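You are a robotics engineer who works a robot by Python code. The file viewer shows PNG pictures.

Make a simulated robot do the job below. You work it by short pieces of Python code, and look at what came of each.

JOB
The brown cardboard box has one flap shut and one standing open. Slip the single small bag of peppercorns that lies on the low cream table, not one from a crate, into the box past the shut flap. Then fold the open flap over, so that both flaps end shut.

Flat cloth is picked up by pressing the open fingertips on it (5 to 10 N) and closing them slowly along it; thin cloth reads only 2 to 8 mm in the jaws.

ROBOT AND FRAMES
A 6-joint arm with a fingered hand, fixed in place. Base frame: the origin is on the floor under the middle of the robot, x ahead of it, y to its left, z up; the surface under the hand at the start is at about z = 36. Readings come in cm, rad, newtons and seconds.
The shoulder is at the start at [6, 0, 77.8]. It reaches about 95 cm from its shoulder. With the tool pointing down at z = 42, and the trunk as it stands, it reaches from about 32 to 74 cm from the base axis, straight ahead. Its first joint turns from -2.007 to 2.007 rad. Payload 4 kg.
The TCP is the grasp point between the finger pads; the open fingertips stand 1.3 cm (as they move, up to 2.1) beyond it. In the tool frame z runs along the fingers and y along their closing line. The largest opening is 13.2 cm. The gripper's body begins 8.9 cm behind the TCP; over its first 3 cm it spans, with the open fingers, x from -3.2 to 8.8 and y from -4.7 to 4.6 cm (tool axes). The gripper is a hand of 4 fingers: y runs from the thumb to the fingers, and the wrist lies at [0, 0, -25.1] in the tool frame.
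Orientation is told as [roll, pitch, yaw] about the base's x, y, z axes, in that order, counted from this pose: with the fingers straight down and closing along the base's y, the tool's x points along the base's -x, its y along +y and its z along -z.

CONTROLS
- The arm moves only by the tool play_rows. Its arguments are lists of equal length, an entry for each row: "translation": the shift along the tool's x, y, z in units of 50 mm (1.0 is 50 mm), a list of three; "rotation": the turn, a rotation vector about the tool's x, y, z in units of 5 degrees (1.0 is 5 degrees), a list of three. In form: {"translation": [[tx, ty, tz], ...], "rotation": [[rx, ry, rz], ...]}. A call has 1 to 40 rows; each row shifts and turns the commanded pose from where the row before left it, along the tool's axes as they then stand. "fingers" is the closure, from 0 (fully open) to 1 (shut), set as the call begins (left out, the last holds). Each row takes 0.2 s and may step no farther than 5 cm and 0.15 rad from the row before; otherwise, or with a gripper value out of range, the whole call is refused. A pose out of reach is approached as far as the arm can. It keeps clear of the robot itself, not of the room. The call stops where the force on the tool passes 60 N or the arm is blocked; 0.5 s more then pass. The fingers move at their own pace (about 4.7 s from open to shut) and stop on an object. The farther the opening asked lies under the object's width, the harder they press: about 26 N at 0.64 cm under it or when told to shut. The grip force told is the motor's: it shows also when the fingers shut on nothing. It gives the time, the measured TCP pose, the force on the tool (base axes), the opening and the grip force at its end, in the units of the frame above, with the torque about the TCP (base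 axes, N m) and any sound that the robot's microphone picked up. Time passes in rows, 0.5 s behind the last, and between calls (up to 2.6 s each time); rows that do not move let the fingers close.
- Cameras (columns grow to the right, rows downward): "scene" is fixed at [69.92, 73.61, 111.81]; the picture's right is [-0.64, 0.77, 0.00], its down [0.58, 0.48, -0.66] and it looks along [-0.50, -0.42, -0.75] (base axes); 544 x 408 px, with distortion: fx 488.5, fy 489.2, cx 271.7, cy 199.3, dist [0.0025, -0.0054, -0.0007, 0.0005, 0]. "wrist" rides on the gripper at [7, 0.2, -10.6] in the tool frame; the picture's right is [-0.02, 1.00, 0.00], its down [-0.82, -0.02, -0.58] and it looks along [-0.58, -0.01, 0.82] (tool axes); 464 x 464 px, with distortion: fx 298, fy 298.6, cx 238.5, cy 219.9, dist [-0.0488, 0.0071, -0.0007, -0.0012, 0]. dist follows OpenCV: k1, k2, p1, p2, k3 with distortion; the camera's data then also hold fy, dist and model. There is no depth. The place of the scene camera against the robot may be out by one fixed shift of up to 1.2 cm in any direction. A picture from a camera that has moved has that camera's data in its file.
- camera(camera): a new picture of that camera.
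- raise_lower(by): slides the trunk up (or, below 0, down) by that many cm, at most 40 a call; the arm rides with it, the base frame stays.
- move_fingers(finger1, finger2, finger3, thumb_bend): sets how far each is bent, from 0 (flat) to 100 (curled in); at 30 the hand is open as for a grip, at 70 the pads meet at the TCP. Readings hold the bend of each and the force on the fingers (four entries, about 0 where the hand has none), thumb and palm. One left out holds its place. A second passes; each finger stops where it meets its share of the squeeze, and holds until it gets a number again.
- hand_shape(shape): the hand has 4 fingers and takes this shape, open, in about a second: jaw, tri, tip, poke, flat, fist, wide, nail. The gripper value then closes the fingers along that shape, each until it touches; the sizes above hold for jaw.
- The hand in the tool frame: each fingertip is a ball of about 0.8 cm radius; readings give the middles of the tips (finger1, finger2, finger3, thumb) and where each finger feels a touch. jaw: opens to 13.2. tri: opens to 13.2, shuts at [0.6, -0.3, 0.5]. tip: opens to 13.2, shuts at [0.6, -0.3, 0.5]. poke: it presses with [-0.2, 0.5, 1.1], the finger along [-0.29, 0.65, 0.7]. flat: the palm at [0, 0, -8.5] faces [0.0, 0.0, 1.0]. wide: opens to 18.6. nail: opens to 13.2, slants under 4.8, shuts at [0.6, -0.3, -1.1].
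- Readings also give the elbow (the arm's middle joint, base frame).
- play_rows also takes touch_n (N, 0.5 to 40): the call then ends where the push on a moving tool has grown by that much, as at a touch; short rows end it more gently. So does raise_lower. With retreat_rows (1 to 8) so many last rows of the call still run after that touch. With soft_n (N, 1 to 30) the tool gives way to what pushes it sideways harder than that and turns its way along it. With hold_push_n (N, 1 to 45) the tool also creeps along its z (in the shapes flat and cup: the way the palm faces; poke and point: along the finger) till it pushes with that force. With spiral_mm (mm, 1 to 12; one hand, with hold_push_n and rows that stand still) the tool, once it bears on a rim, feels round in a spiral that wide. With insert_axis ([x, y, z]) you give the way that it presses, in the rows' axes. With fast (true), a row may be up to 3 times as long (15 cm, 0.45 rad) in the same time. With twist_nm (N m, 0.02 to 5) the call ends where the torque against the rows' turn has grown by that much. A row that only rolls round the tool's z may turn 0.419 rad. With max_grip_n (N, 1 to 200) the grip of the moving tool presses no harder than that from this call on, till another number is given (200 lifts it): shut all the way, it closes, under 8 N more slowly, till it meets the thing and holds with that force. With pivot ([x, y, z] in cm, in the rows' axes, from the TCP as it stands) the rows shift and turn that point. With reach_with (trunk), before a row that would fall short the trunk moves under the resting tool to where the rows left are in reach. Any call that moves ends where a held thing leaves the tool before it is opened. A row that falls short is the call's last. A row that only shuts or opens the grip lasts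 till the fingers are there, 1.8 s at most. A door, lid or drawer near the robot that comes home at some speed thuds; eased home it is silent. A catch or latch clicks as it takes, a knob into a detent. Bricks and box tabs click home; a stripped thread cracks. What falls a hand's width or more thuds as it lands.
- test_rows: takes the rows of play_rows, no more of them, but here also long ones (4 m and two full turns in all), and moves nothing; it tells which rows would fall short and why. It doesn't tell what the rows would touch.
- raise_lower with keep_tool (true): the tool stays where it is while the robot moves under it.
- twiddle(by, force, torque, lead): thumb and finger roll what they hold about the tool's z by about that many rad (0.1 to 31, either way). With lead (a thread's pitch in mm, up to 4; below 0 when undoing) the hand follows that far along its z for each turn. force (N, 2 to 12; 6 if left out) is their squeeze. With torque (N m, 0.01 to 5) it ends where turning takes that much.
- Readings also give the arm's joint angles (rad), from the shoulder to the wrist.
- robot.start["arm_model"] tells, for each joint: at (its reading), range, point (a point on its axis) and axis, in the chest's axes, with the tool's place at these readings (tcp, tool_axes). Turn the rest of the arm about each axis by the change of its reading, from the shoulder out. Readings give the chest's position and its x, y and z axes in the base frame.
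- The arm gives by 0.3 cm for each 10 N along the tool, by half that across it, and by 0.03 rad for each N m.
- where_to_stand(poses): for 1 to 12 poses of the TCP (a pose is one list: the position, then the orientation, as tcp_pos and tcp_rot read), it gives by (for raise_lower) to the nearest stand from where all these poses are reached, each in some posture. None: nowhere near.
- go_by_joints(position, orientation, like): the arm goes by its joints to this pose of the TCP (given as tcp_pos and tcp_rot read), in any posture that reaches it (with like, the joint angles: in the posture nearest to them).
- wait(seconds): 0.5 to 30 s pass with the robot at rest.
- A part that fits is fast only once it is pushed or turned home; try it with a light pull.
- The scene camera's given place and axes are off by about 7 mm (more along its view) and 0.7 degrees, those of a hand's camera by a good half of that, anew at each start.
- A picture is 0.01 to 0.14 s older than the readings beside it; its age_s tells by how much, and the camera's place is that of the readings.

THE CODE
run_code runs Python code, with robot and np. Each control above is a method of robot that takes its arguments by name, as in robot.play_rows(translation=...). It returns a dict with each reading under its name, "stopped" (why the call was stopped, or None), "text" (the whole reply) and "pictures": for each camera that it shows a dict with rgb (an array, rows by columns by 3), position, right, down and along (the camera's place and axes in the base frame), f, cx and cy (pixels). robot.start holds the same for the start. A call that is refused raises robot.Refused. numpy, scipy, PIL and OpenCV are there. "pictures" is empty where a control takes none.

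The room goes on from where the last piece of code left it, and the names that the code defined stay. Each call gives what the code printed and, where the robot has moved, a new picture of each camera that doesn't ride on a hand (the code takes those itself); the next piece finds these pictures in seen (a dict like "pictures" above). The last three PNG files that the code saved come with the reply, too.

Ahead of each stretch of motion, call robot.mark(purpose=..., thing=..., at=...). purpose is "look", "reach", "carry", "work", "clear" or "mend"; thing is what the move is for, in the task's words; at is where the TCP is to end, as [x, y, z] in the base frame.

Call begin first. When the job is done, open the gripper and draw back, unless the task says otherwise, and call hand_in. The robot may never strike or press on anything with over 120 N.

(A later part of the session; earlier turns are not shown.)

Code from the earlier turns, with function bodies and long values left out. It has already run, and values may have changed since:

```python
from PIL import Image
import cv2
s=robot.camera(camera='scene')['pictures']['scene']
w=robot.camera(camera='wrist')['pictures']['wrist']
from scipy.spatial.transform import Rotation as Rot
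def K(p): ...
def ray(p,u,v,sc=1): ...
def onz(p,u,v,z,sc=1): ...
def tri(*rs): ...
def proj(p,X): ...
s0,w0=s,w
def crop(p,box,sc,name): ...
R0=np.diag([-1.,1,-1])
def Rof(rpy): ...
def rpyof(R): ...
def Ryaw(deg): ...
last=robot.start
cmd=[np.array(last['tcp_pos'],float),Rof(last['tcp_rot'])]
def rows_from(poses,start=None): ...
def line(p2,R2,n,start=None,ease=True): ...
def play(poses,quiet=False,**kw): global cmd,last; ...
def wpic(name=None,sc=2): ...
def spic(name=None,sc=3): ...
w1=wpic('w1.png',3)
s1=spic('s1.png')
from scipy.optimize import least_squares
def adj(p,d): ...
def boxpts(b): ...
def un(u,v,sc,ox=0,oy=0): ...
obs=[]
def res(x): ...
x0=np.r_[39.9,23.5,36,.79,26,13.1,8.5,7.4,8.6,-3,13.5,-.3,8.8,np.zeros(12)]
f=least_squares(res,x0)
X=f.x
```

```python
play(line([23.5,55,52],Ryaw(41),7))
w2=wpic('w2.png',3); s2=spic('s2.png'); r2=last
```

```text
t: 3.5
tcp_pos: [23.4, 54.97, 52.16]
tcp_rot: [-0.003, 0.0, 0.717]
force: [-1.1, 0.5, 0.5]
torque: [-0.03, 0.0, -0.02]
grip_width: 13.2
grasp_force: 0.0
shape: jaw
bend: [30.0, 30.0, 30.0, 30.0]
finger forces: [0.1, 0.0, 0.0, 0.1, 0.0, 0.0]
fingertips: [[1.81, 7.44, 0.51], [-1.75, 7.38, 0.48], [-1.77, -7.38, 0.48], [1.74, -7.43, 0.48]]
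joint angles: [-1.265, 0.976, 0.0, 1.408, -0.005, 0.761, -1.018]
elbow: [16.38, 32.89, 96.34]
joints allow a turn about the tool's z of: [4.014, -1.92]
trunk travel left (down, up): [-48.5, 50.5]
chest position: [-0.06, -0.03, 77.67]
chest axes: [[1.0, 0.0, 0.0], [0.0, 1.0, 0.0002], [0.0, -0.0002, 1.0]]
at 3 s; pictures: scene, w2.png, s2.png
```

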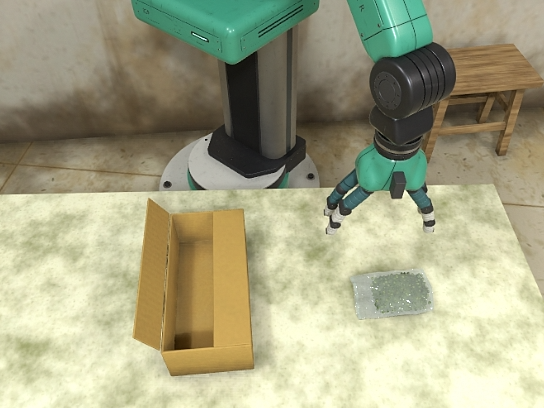

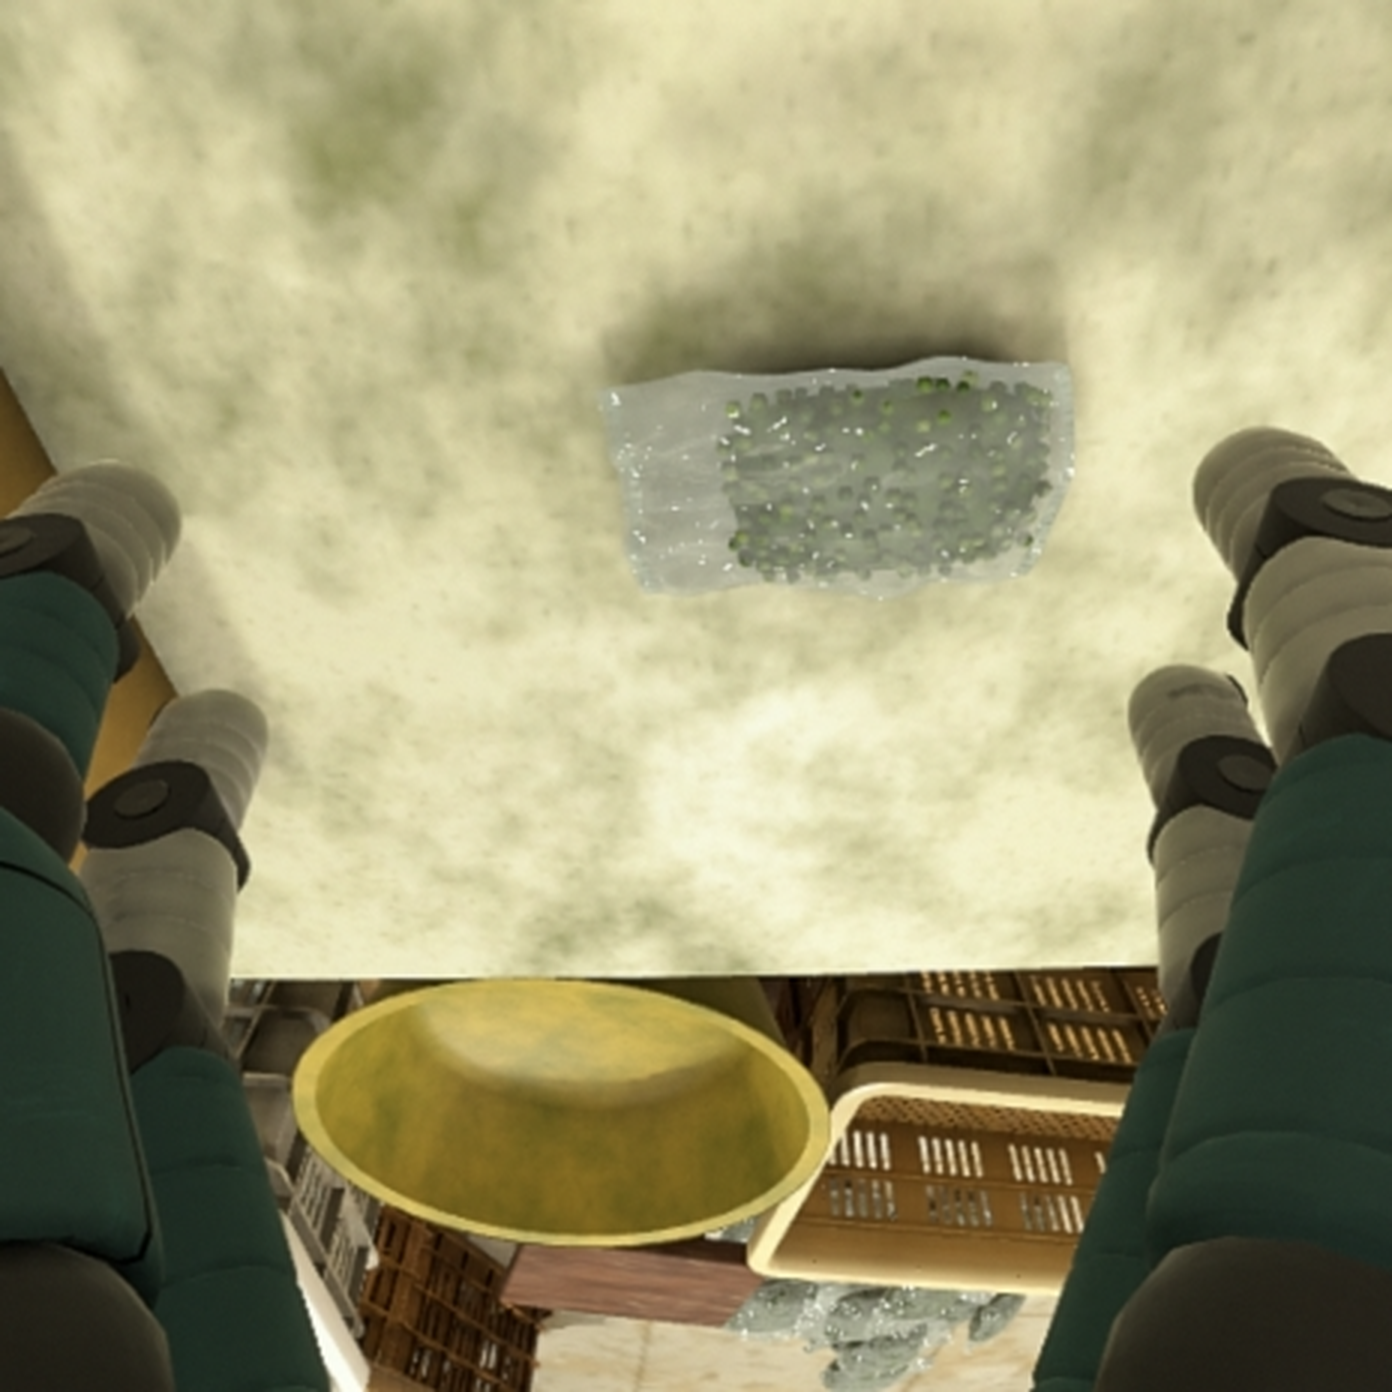

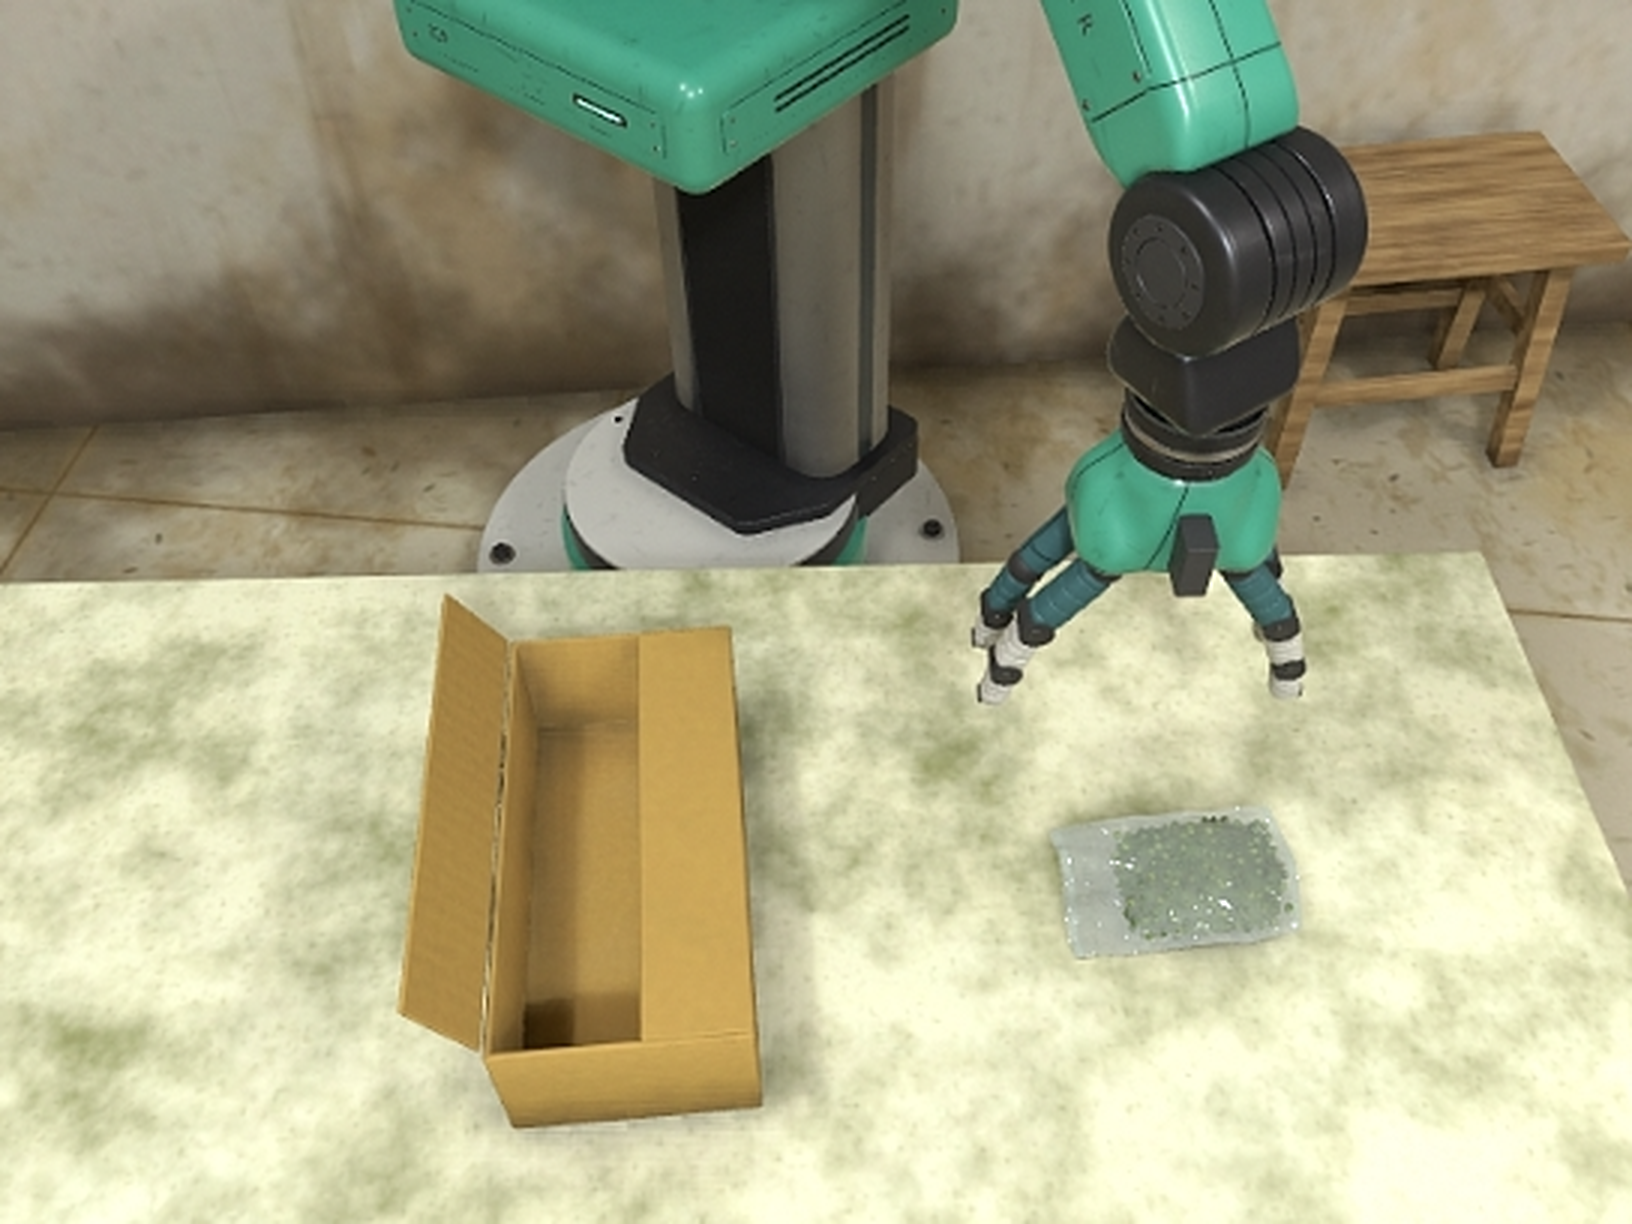

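```python
def avgpic(cam,n=6):
    ps=[robot.camera(camera=cam)['pictures'][cam] for _ in range(n)]
    q=dict(ps[-1]); q['rgb']=np.clip(np.mean([np.array(p['rgb'],float) for p in ps],0)+.5,0,255).astype(np.uint8); return q
w2=avgpic('wrist'); s2=avgpic('scene')
crop(w2,(190,100,370,215),8,'bagw.png'); crop(s2,(340,260,445,328),14,'bags.png')
def ortho(p,z,x0,x1,y0,y1,r=0.1):
    xs=np.arange(x0,x1,r);ys=np.arange(y0,y1,r)
    G=np.stack(np.meshgrid(xs,ys),-1).reshape(-1,2)
    uv=proj(p,np.c_[G,np.full(len(G),z)]).reshape(len(ys),len(xs),2).astype(np.float32)
    return cv2.remap(np.array(p['rgb']),uv[...,0],uv[...,1],cv2.INTER_CUBIC)
S=lambda p:adj(p,X[13:19]); Wc=lambda p:adj(p,X[19:25])
ims=[ortho(q,36.3,5,70,5,75) for q in (S(s1),Wc(w0),Wc(w1),Wc(w2))]
Image.fromarray(np.vstack([np.hstack(ims[:2]),np.hstack(ims[2:])])).save('ortho.png')
```

```text
at 3 s; pictures: bagw.png, bags.png, ortho.png
```

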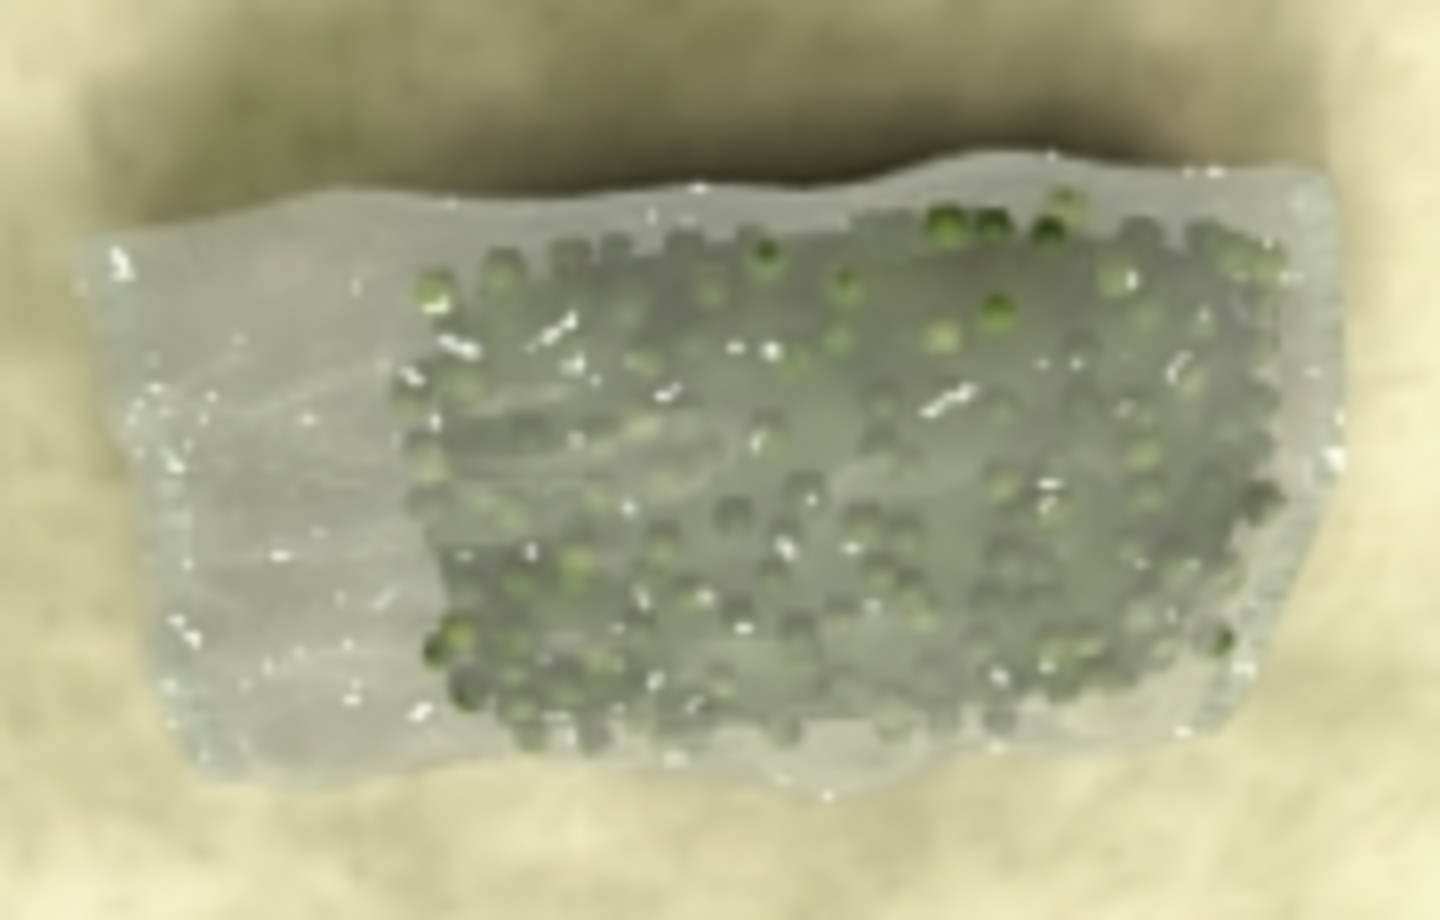

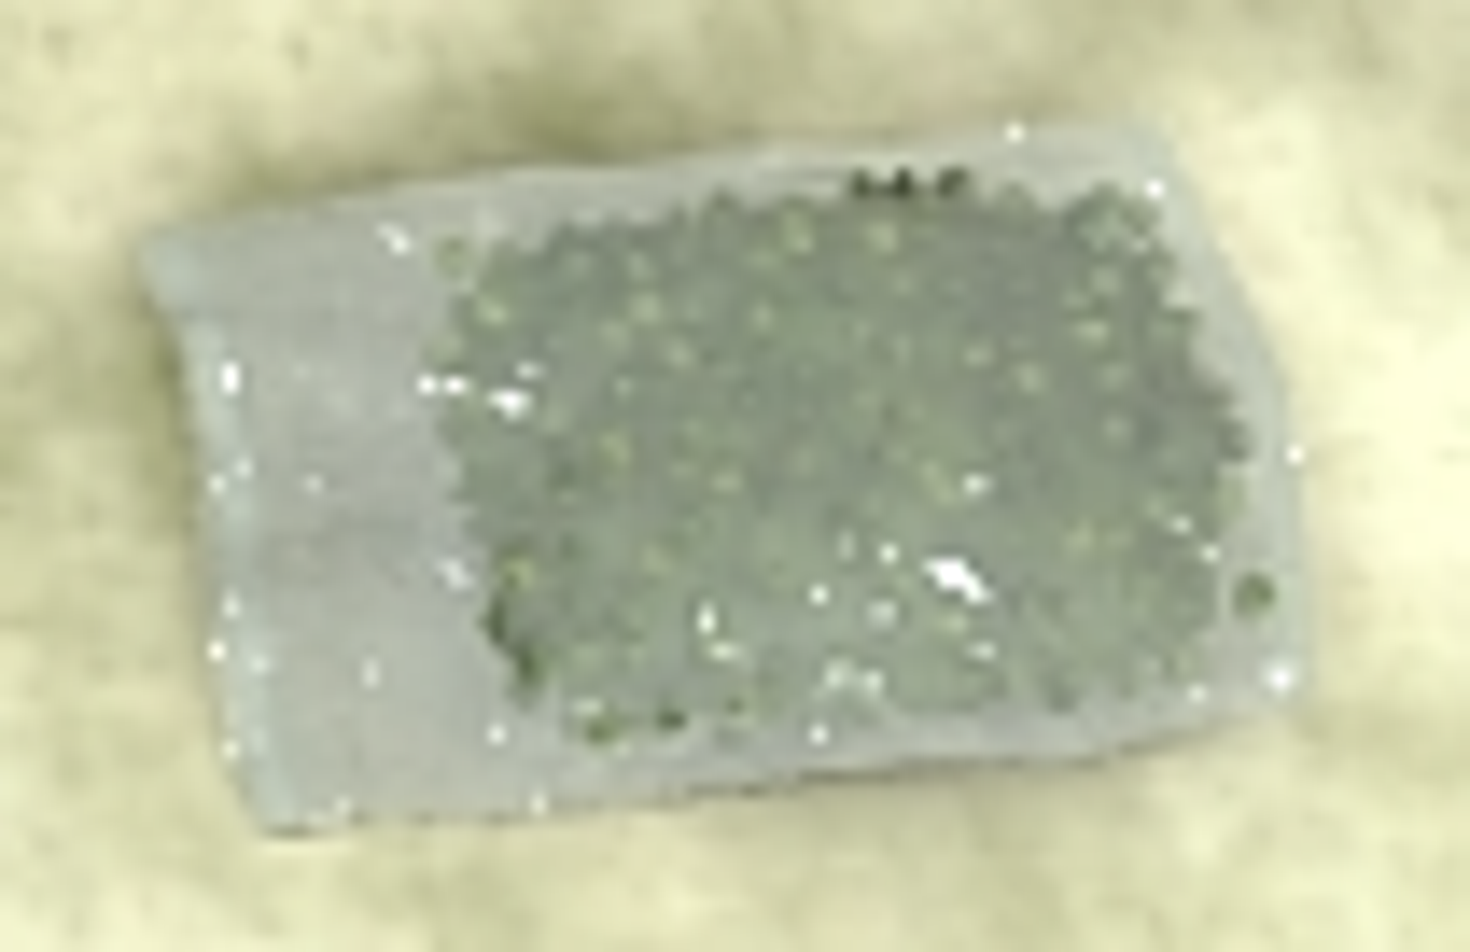

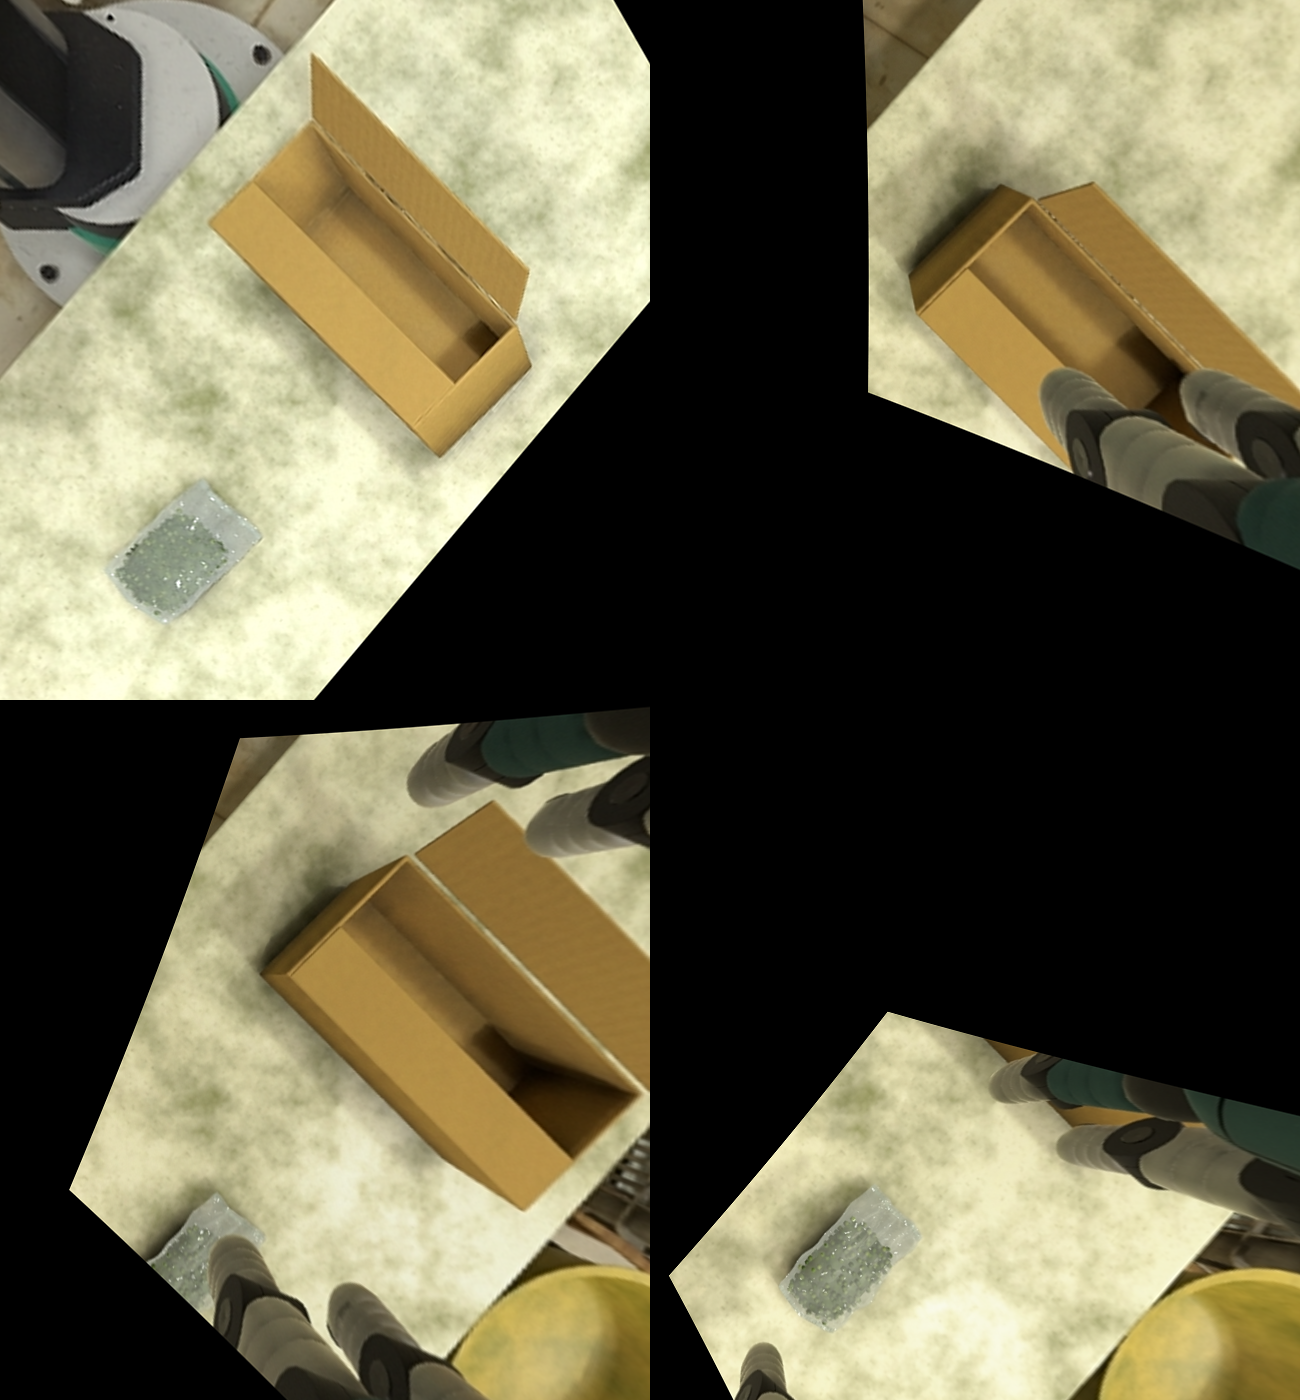

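```python
def hp(im):
    g=im.astype(np.float32)[...,2]*.6+im.astype(np.float32)[...,0]*.4
    return cv2.GaussianBlur(g,(0,0),1.5)-cv2.GaussianBlur(g,(0,0),10)
def tmask(im):
    f=cv2.GaussianBlur(im,(0,0),1).astype(float)
    m=(f[...,1]>135)&(f[...,0]-f[...,1]<14)&(f[...,1]-f[...,2]>24)
    return cv2.erode(m.astype(np.uint8),np.ones((15,15),np.uint8))>0
def matches(ca,pa,cb,pb,z=36.3):
    A=(S if ca=='s' else Wc)(pa);B=(S if cb=='s' else Wc)(pb)
    a=ortho(A,z,0,80,-10,85);b=ortho(B,z,0,80,-10,85)
    ha,hb=hp(a),hp(b);m=tmask(a)&tmask(b);out=[];h=22;sr=12
    for y in range(40,a.shape[0]-40,35):
        for x in range(40,a.shape[1]-40,35):
            if not m[y-h:y+h+1,x-h:x+h+1].all(): continue
            c=cv2.matchTemplate(hb[y-h-sr:y+h+sr+1,x-h-sr:x+h+sr+1],ha[y-h:y+h+1,x-h:x+h+1],cv2.TM_CCOEFF_NORMED)
            j,i=np.unravel_index(c.argmax(),c.shape)
            if c.max()<.85 or min(i,j)==0 or max(i,j)==2*sr: continue
            dx=i-sr+.5*(c[j,i-1]-c[j,i+1])/(c[j,i-1]-2*c[j,i]+c[j,i+1]);dy=j-sr+.5*(c[j-1,i]-c[j+1,i])/(c[j-1,i]-2*c[j,i]+c[j+1,i])
            out.append((ca,pa,proj(A,[x*.1,y*.1-10,z])[0],cb,pb,proj(B,[(x+dx)*.1,(y+dy)*.1-10,z])[0]))
    return out
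M=[]
for pb in (w0,w1,w2):
    m=matches('s',s1,'w',pb);print(len(m));M+=m
M+=matches('w',w1,'w',w2);print(len(M))
obs=[o for o in obs if not (o[1] is w1 and o[2]=='bNL')]
def res2(x):
    r=list(res(x))
    cache={}
    def g(c,p):
        if id(p) not in cache: cache[id(p)]=adj(p,x[13:19] if c=='s' else x[19:25])
        return cache[id(p)]
    for ca,pa,ua,cb,pb,ub in M:
        r+=list((onz(g(ca,pa),*ua,x[2])-onz(g(cb,pb),*ub,x[2]))[:2]/.08)
    return np.array(r)
f=least_squares(res2,X,loss='soft_l1'); X=f.x
print(X[:13],np.degrees(X[3]));print(X[13:19],X[19:]);print(np.sqrt(np.mean(f.fun**2)))
print(np.sqrt(np.diag(np.linalg.inv(f.jac.T@f.jac)))[:13])
bagm=dict(NL=((135,245),(75,243)),NR=((1160,125),(1325,170)),FL=((268,835),(200,785)),FR=((1305,700),(1218,738)),p1=((1252,592),(1218,640)),p2=((455,255),(435,290)),p3=((950,185),(1047,232)),p4=((903,186),(991,224)),p5=((503,625),(440,650)),p6=((527,668),(467,690)),p7=((1235,445),(1260,500)),p8=((515,570),(457,633)),p9=((882,237),(941,338)))
BP={}
for n,(a,b) in bagm.items():
    BP[n],e=tri(ray(S(s2),*un(*a,14,340,260)),ray(Wc(w2),*un(*b,8,190,100)));print(n,BP[n],round(e[0],2))
for a,b in [('NL','NR'),('FL','FR'),('NL','FL'),('NR','FR')]:
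    d=BP[b]-BP[a];print(a,b,np.linalg.norm(d),np.degrees(np.arctan2(d[1],d[0])))
```

```text
44
26
24
113
[40.584 22.066 36.839  0.756 25.86  12.936  8.309  7.497  8.432 -2.95
 13.293 -0.213  8.607] 43.33250860310346
[-3.346  0.15  -0.37   0.005  0.009  0.028] [-1.288  0.625  0.288 -0.006 -0.009  0.032]
0.9394434792921532
[0.184 0.235 0.44  0.004 0.083 0.058 0.067 0.058 0.076 0.066 0.085 0.056
 0.078]
NL [27.971 52.394 38.271] 0.02
NR [19.3   61.745 39.33 ] 0.06
FL [33.247 57.707 36.99 ] 0.04
FR [24.628 66.734 38.029] 0.01
p1 [23.738 65.606 38.141] 0.03
p2 [25.925 55.657 38.689] 0.04
p3 [21.51  60.084 39.095] 0.03
p4 [21.817 59.614 38.999] 0.04
p5 [29.548 58.624 37.823] 0.04
p6 [29.816 59.185 37.77 ] 0.01
p7 [22.205 64.514 38.374] 0.01
p8 [29.073 58.456 38.297] 0.02
p9 [22.935 59.856 39.455] 0.01
NL NR 12.796528446211514 132.83954282166903
FL FR 12.52398134715269 133.67422048135342
NL FL 7.596294155513623 45.20235103236397
NR FR 7.414291023001492 43.117878221174934
at 3 s; pictures: none, as the robot has not moved
```

```python
nm={id(s1):'s',id(w0):'w0',id(w1):'w1',id(w2):'w2'}
for ca,pa,ua,cb,pb,ub in M[::2]:
    a=onz(pa,*ua,36.2);b=onz(pb,*ub,36.2)
    print(nm[id(pa)],nm[id(pb)],np.round(a[:2],1),np.round((b-a)[:2],2))
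for p in (w0,w1,w2): print({k:v for k,v in p.items() if k in('position','right','down','along')})
print(Rof(r2['tcp_rot']).T@(w2['position']-np.array(r2['tcp_pos'])), Rof(r2['tcp_rot']).T@np.stack([w2['right'],w2['down'],w2['along']],1))
```

```text
s w0 [52.3 -1.2] [ 0.69 -1.74]
s w0 [48.8  2.3] [ 0.63 -1.65]
s w0 [55.8  2.3] [ 0.72 -1.65]
s w0 [48.8  5.7] [ 0.61 -1.56]
s w0 [55.8  5.7] [ 0.67 -1.54]
s w0 [41.8  9.2] [ 0.54 -1.47]
s w0 [48.8  9.2] [ 0.62 -1.46]
s w0 [55.8  9.2] [ 0.66 -1.47]
s w0 [45.3 12.7] [ 0.57 -1.37]
s w0 [52.3 12.7] [ 0.62 -1.37]
s w0 [59.3 12.7] [ 0.67 -1.36]
s w0 [48.8 16.2] [ 0.57 -1.3 ]
s w0 [55.8 16.2] [ 0.61 -1.28]
s w0 [62.8 16.2] [ 0.66 -1.27]
s w0 [52.3 19.6] [ 0.57 -1.21]
s w0 [59.3 19.6] [ 0.62 -1.21]
s w0 [66.3 19.6] [ 0.67 -1.18]
s w0 [59.3 23.1] [ 0.59 -1.13]
s w0 [66.3 23.1] [ 0.65 -1.12]
s w0 [59.4 26.6] [ 0.56 -1.06]
s w0 [66.3 26.6] [ 0.61 -1.05]
s w0 [62.9 30.1] [ 0.56 -1.  ]
s w1 [24.3 37.1] [ 0.62 -1.25]
s w1 [27.8 40.6] [ 0.63 -1.23]
s w1 [24.3 44.1] [ 0.65 -1.18]
s w1 [31.4 44.1] [ 0.61 -1.18]
s w1 [24.3 47.6] [ 0.65 -1.16]
s w1 [31.4 47.6] [ 0.62 -1.17]
s w1 [17.3 51.1] [ 0.72 -1.16]
s w1 [24.3 51.1] [ 0.65 -1.15]
s w1 [31.4 51.1] [ 0.62 -1.17]
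s w1 [38.4 51.1] [ 0.6  -1.16]
s w1 [31.4 54.6] [ 0.65 -1.14]
s w1 [41.9 54.6] [ 0.55 -1.16]
s w1 [38.4 58.1] [ 0.57 -1.13]
s w2 [31.4 44.1] [ 1.31 -1.6 ]
s w2 [31.4 47.6] [ 1.33 -1.53]
s w2 [24.3 51.1] [ 1.24 -1.47]
s w2 [31.4 51.1] [ 1.33 -1.44]
s w2 [38.4 51.1] [ 1.39 -1.42]
s w2 [38.4 54.6] [ 1.4  -1.36]
s w2 [34.9 58.1] [ 1.33 -1.32]
s w2 [42.  58.1] [ 1.42 -1.3 ]
s w2 [34.9 61.6] [ 1.36 -1.22]
s w2 [42.  61.6] [ 1.42 -1.24]
s w2 [20.9 72.2] [ 1.28 -1.27]
s w2 [27.9 72.1] [ 1.28 -1.23]
w1 w2 [31.8 42.9] [ 0.71 -0.42]
w1 w2 [31.8 46.4] [ 0.71 -0.36]
w1 w2 [24.7 49.9] [ 0.6  -0.32]
w1 w2 [31.8 49.9] [ 0.68 -0.3 ]
w1 w2 [38.8 49.9] [ 0.77 -0.28]
w1 w2 [42.3 53.4] [ 0.86 -0.19]
w1 w2 [38.8 56.9] [ 0.76 -0.14]
w1 w2 [49.3 56.9] [ 0.94 -0.17]
w1 w2 [45.8 60.4] [ 0.95 -0.02]
w1 w2 [49.3 63.9] [ 0.94 -0.01]
{'position': array([27.61, 18.15, 77.53]), 'right': array([0.024, 1.   , 0.001]), 'down': array([ 0.816, -0.02 ,  0.578]), 'along': array([ 0.578, -0.013, -0.816])}
{'position': array([21.34, 32.64, 73.58]), 'right': array([-0.353,  0.935, -0.004]), 'down': array([0.763, 0.291, 0.578]), 'along': array([ 0.542,  0.201, -0.816])}
{'position': array([18.1 , 50.35, 62.78]), 'right': array([-0.638,  0.77 , -0.004]), 'down': array([0.628, 0.523, 0.577]), 'along': array([ 0.447,  0.365, -0.817])}
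[  7.031  -0.032 -10.62 ] [[-0.026 -0.817 -0.577]
 [ 1.    -0.02  -0.016]
 [ 0.001 -0.577  0.817]]
at 3 s; pictures: none, as the robot has not moved
```

```python
def tipsW(r): return np.array(r['tcp_pos'])+np.array(r['fingertips'])@Rof(r['tcp_rot']).T
def draw_balls(p,C,sc,rad=.8,im=None,col=(255,0,0)):
    if im is None: im=np.array(Image.fromarray(p['rgb']).resize((p['rgb'].shape[1]*sc,p['rgb'].shape[0]*sc),Image.BICUBIC))
    for c in C:
        d=c-p['position'];d/=np.linalg.norm(d);a=np.cross(d,[0,0,1]);a/=np.linalg.norm(a);b=np.cross(d,a)
        t=np.linspace(0,2*np.pi,40)[:,None]
        uv=(proj(p,c+rad*(np.cos(t)*a+np.sin(t)*b))+.5)*sc-.5
        cv2.polylines(im,[np.round(uv).astype(np.int32)],True,col,1,cv2.LINE_AA)
    return im
Image.fromarray(draw_balls(w0,tipsW(robot.start),3)[350:900]).save('a.png')
a=draw_balls(s2,tipsW(r2),8)[170*8:245*8,310*8:450*8]
b=draw_balls(s0,tipsW(robot.start),8)[45*8:120*8,75*8:215*8]
Image.fromarray(np.vstack([a,b])).save('b.png')
rr=robot.camera(camera='wrist');print(rr['text'])
```

```text
taken
at 3 s; pictures: a.png, b.png
```

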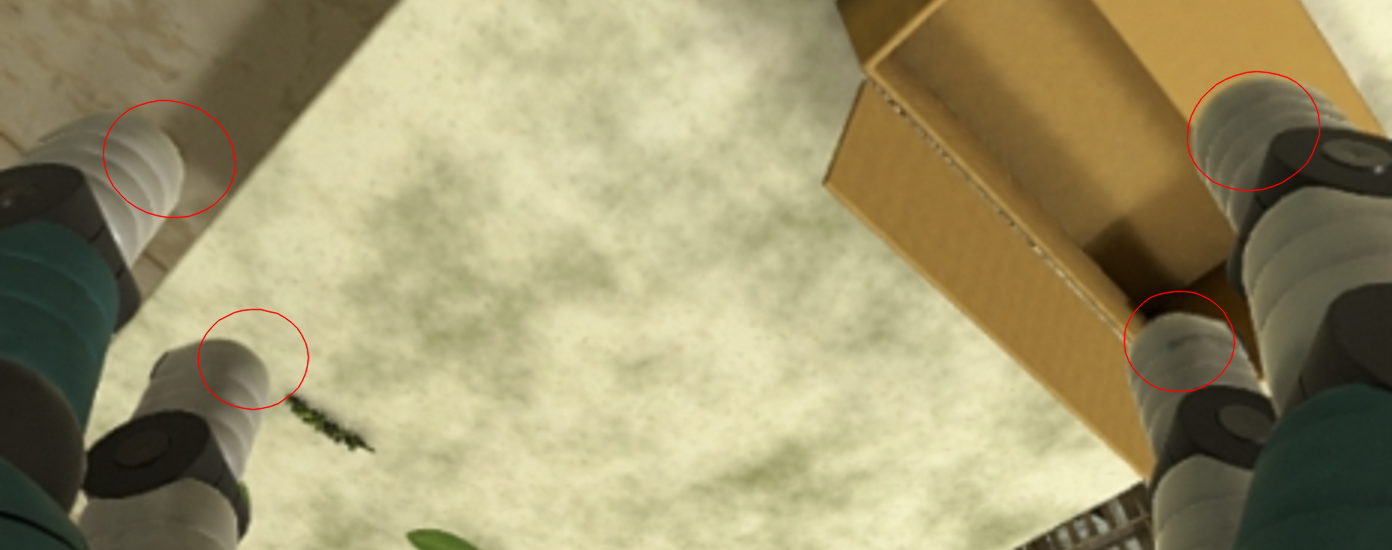

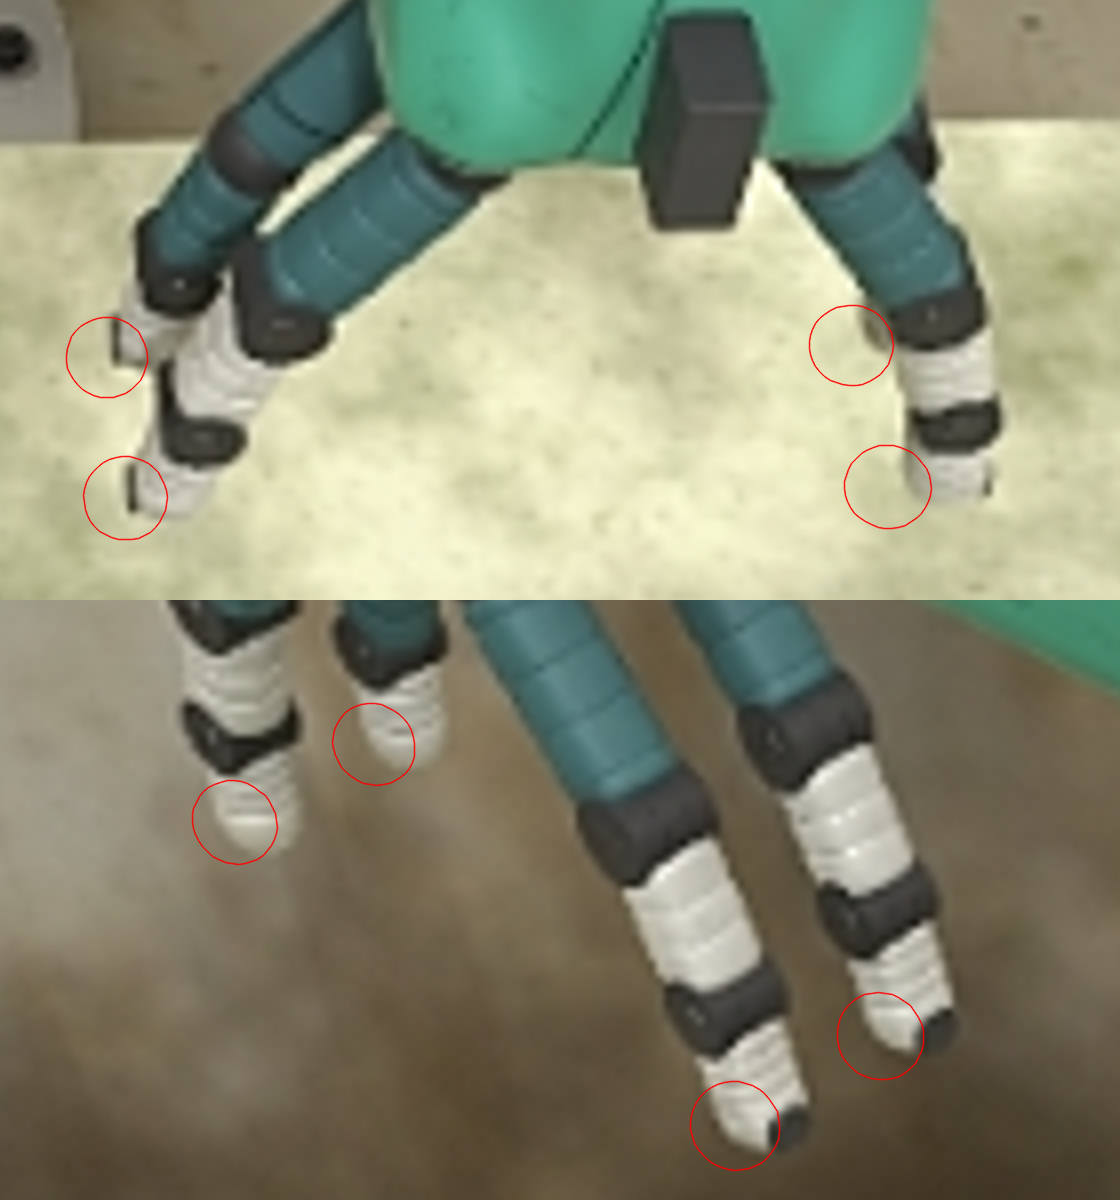

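```python
r0=robot.start
r1=dict(r0);r1['tcp_pos']=[27.88,35.0,63.15];r1['tcp_rot']=[-0.003,0,0.387]
tipobs=[]
for i,uv in {3:(116,173),2:(212,391),0:(1261,140),1:(1184,366)}.items(): tipobs.append(('w',w0,r0,i,un(uv[0],uv[1]+350,3),1.5))
for i,uv in {2:(170,482),1:(948,470)}.items(): tipobs.append(('s',s2,r2,i,un(*uv,8,310,170),.9))
for i,uv in {2:(255,215),3:(402,130),1:(762,508),0:(910,410)}.items(): tipobs.append(('s',s0,r0,i,un(*uv,8,75,45),1.))
for i,uv in {2:(628,374),1:(908,433),0:(930,385)}.items(): tipobs.append(('s',s1,r1,i,un(*uv,3),1.))
wl=[w0,w1,w2]
def camx(c,p,x):
    if c=='s': return adj(p,x[13:19])
    d=x[19:25].copy()
    for k,q in enumerate(wl):
        if q is p: d=d+x[26+6*k:32+6*k]
    return adj(p,d)
def res3(x,parts=False):
    P=boxpts(x[:13]);cache={}
    def g(c,p):
        if id(p) not in cache: cache[id(p)]=camx(c,p,x)
        return cache[id(p)]
    a=np.concatenate([(proj(g(c,p),P[n])[0]-uv)/.5 for c,p,n,uv in obs])
    b=np.concatenate([(onz(g(ca,pa),*ua,x[2])-onz(g(cb,pb),*ub,x[2]))[:2]/.05 for ca,pa,ua,cb,pb,ub in M[::2]])
    t=np.concatenate([(proj(adj(p,x[13:19] if c=='s' else x[19:25]),tipsW(r)[i]+[0,0,x[25]])[0]-uv)/sg for c,p,r,i,uv,sg in tipobs])
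    pr=np.r_[x[13:16]/.7,x[16:19]/.008,x[19:22]/.25,x[22:25]/.005,x[25]/.3,(x[26:].reshape(-1,6)/[.1,.1,.1,.003,.003,.003]).ravel()]
    return (a,b,t,pr) if parts else np.r_[a,b,t,pr]
f=least_squares(res3,np.r_[x0,np.zeros(19)]); X=f.x
print(X[:13],np.degrees(X[3]));print(X[13:19],X[19:25],X[25]);print(X[26:].reshape(-1,6))
for q in res3(X,True): print(np.sqrt(np.mean(q**2)))
print(np.round(res3(X,True)[2],1))
print(np.sqrt(np.diag(np.linalg.inv(f.jac.T@f.jac)))[:13])
for n,(a,b) in bagm.items():
    BP[n],e=tri(ray(S(s2),*un(*a,14,340,260)),ray(camx('w',w2,X),*un(*b,8,190,100)));print(n,BP[n],round(e[0],2))
for a,b in [('NL','NR'),('FL','FR'),('NL','FL'),('NR','FR')]:
    d=BP[b]-BP[a];print(a,b,np.linalg.norm(d),np.degrees(np.arctan2(d[1],d[0])))
```

```text
[39.754 23.726 36.587  0.786 25.709 12.833  8.396  7.46   8.518 -2.891
 13.363 -0.207  8.743] 45.04961489958144
[ 0.219  0.286  0.617  0.005 -0.013  0.007] [ 0.266 -0.067  0.287 -0.003  0.002  0.004] 0.5186498756165594
[[ 0.024 -0.035 -0.024  0.    -0.     0.   ]
 [-0.038  0.092 -0.031 -0.002  0.001 -0.   ]
 [ 0.155 -0.037  0.035 -0.001  0.002  0.   ]]
0.6714941823802562
0.3033528083482167
0.5851420558008728
0.7303078732877227
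[-0.2  1.  -0.1 -1.5  0.1  0.9 -0.4 -0.8  0.6  0.2  0.5 -0.4  0.4 -0.5
 -0.5  0.3 -0.1 -0.1 -0.3  0.9  0.2 -0.3  0.9 -0.5  0.3  0.4]
[0.066 0.074 0.217 0.002 0.066 0.046 0.054 0.044 0.067 0.046 0.074 0.044
 0.071]
NL [26.359 53.444 37.982] 0.03
NR [17.473 62.46  38.992] 0.05
FL [31.434 58.865 36.708] 0.04
FR [22.609 67.56  37.692] 0.0
p1 [21.76  66.416 37.805] 0.03
p2 [24.228 56.621 38.384] 0.03
p3 [19.715 60.88  38.767] 0.02
p4 [20.033 60.422 38.673] 0.03
p5 [27.735 59.668 37.524] 0.03
p6 [27.983 60.232 37.47 ] 0.02
p7 [20.272 65.289 38.038] 0.01
p8 [27.267 59.489 37.994] 0.01
p9 [21.134 60.698 39.127] 0.0
NL NR 12.69936100570681 134.58061474193178
FL FR 12.427693714679496 135.4256464121138
NL FL 7.534301635382837 46.891260010964
NR FR 7.353077648321495 44.7995199943307
at 3 s; pictures: none, as the robot has not moved
```

```python
C4=np.array([BP[k] for k in('NL','NR','FL','FR')]);bc=C4.mean(0)
bn=np.linalg.svd(C4-bc)[2][2];bn*=np.sign(bn[2]);print(bc,bn)
ex=np.array([-1,-1,0])/2**.5;ey=np.array([-1,1,0])/2**.5
def onplane(p,uv,c,n):
    o,d=ray(p,*uv);return o+d*((c-o)@n)/(d@n)
W2=camx('w',w2,X)
outl=[(75,243),(90,320),(108,420),(130,480),(140,580),(150,680),(200,785),(330,795),(480,762),(680,768),(830,802),(960,760),(1100,755),(1218,738),(1255,675),(1300,570),(1342,470),(1348,380),(1340,270),(1325,170),(1150,170),(1000,148),(820,186),(690,183),(520,200),(340,186)]
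for q in outl:
    P=onplane(W2,un(*q,8,190,100),bc,bn);print(q,np.round([(P-bc)@ex,(P-bc)@ey,P[2]-X[2]],2))
print()
for q in [(135,245),(175,330),(195,450),(205,600),(220,740),(268,835),(500,822),(800,778),(1080,762),(1305,700),(1310,560),(1295,420),(1260,310),(1210,220),(1160,125),(1020,122),(780,140),(440,175)]:
    P=onplane(S(s2),un(*q,14,340,260),bc,bn);print(q,np.round([(P-bc)@ex,(P-bc)@ey,P[2]-X[2]],2))
```

```text
[24.469 60.582 37.843] [0.178 0.067 0.982]
(75, 243) [ 3.7  -6.36  1.41]
(90, 320) [ 2.81 -6.36  1.25]
(108, 420) [ 1.59 -6.39  1.03]
(130, 480) [ 0.8  -6.28  0.9 ]
(140, 580) [-0.56 -6.4   0.65]
(150, 680) [-2.02 -6.53  0.38]
(200, 785) [-3.7  -6.18  0.11]
(330, 795) [-3.96 -4.56  0.19]
(480, 762) [-3.52 -2.64  0.42]
(680, 768) [-3.75 -0.19  0.58]
(830, 802) [-4.4   1.66  0.61]
(960, 760) [-3.8   3.2   0.84]
(1100, 755) [-3.81  4.88  0.97]
(1218, 738) [-3.61  6.25  1.12]
(1255, 675) [-2.68  6.53  1.3 ]
(1300, 570) [-1.2   6.79  1.59]
(1342, 470) [0.11 7.02 1.83]
(1348, 380) [1.23 6.88 2.02]
(1340, 270) [2.52 6.56 2.22]
(1325, 170) [3.62 6.22 2.39]
(1150, 170) [3.73 4.51 2.28]
(1000, 148) [4.06 3.02 2.21]
(820, 186) [3.78 1.28 2.03]
(690, 183) [ 3.9  -0.02  1.94]
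(520, 200) [ 3.84 -1.73  1.8 ]
(340, 186) [ 4.12 -3.53  1.7 ]

(135, 245) [ 3.72 -6.41  1.4 ]
(175, 330) [ 2.57 -6.11  1.22]
(195, 450) [ 1.03 -6.14  0.95]
(205, 600) [-0.82 -6.34  0.61]
(220, 740) [-2.53 -6.46  0.3 ]
(268, 835) [-3.72 -6.1   0.11]
(500, 822) [-3.9  -3.37  0.3 ]
(800, 778) [-3.81  0.21  0.6 ]
(1080, 762) [-4.03  3.48  0.82]
(1305, 700) [-3.62  6.25  1.11]
(1310, 560) [-1.98  6.73  1.44]
(1295, 420) [-0.27  7.    1.77]
(1260, 310) [1.14 6.94 2.01]
(1210, 220) [2.34 6.63 2.2 ]
(1160, 125) [3.63 6.33 2.4 ]
(1020, 122) [3.89 4.66 2.31]
(780, 140) [4.04 1.7  2.11]
(440, 175) [ 4.13 -2.53  1.79]
at 3 s; pictures: none, as the robot has not moved
```

```python
G=bc-0.9*ex+0.2*ey
robot.mark(purpose='reach',thing='small bag of peppercorns',at=[float(G[0]),float(G[1]),37.7])
r=robot.move_fingers(finger1=23,finger2=23,finger3=23,thumb_bend=23);print(r['fingertips'],r['grip_width'])
play(line([G[0],G[1],41.5],Ryaw(45),6))
w3=avgpic('wrist');s3=avgpic('scene');r3=last
Image.fromarray(draw_balls(Wc(w3),tipsW(r3),3)).save('w3.png');crop(s3,(310,180,480,340),7,'s3.png')
print(w3['position'])
```

```text
[[1.76, 8.15, 0.32], [-1.79, 8.18, 0.19], [-1.92, -8.23, 0.28], [1.82, -8.08, 0.21]] 14.78
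t: 5.9
tcp_pos: [24.92, 61.34, 41.47]
tcp_rot: [0.0, 0.006, 0.781]
force: [0.3, 0.4, 0.5]
torque: [0.0, -0.02, 0.0]
grip_width: 14.78
grasp_force: 0.1
shape: fingers
bend: [23.0, 23.0, 23.0, 19.0]
finger forces: [0.0, 0.0, 0.0, 0.1, 0.1, 0.0]
fingertips: [[1.76, 8.15, 0.32], [-1.79, 8.18, 0.19], [-1.92, -8.23, 0.28], [1.82, -8.08, 0.21]]
joint angles: [-1.271, 1.342, 0.0, 0.922, 0.003, 0.883, -1.086]
elbow: [17.71, 37.17, 82.94]
joints allow a turn about the tool's z of: [4.014, -1.92]
trunk travel left (down, up): [-48.5, 50.5]
chest position: [-0.06, -0.02, 77.67]
chest axes: [[1.0, 0.0, 0.0], [0.0, 1.0, 0.0], [0.0, 0.0, 1.0]]
[19.93 56.61 52.12]
at 6 s; pictures: scene, w3.png, s3.png
```

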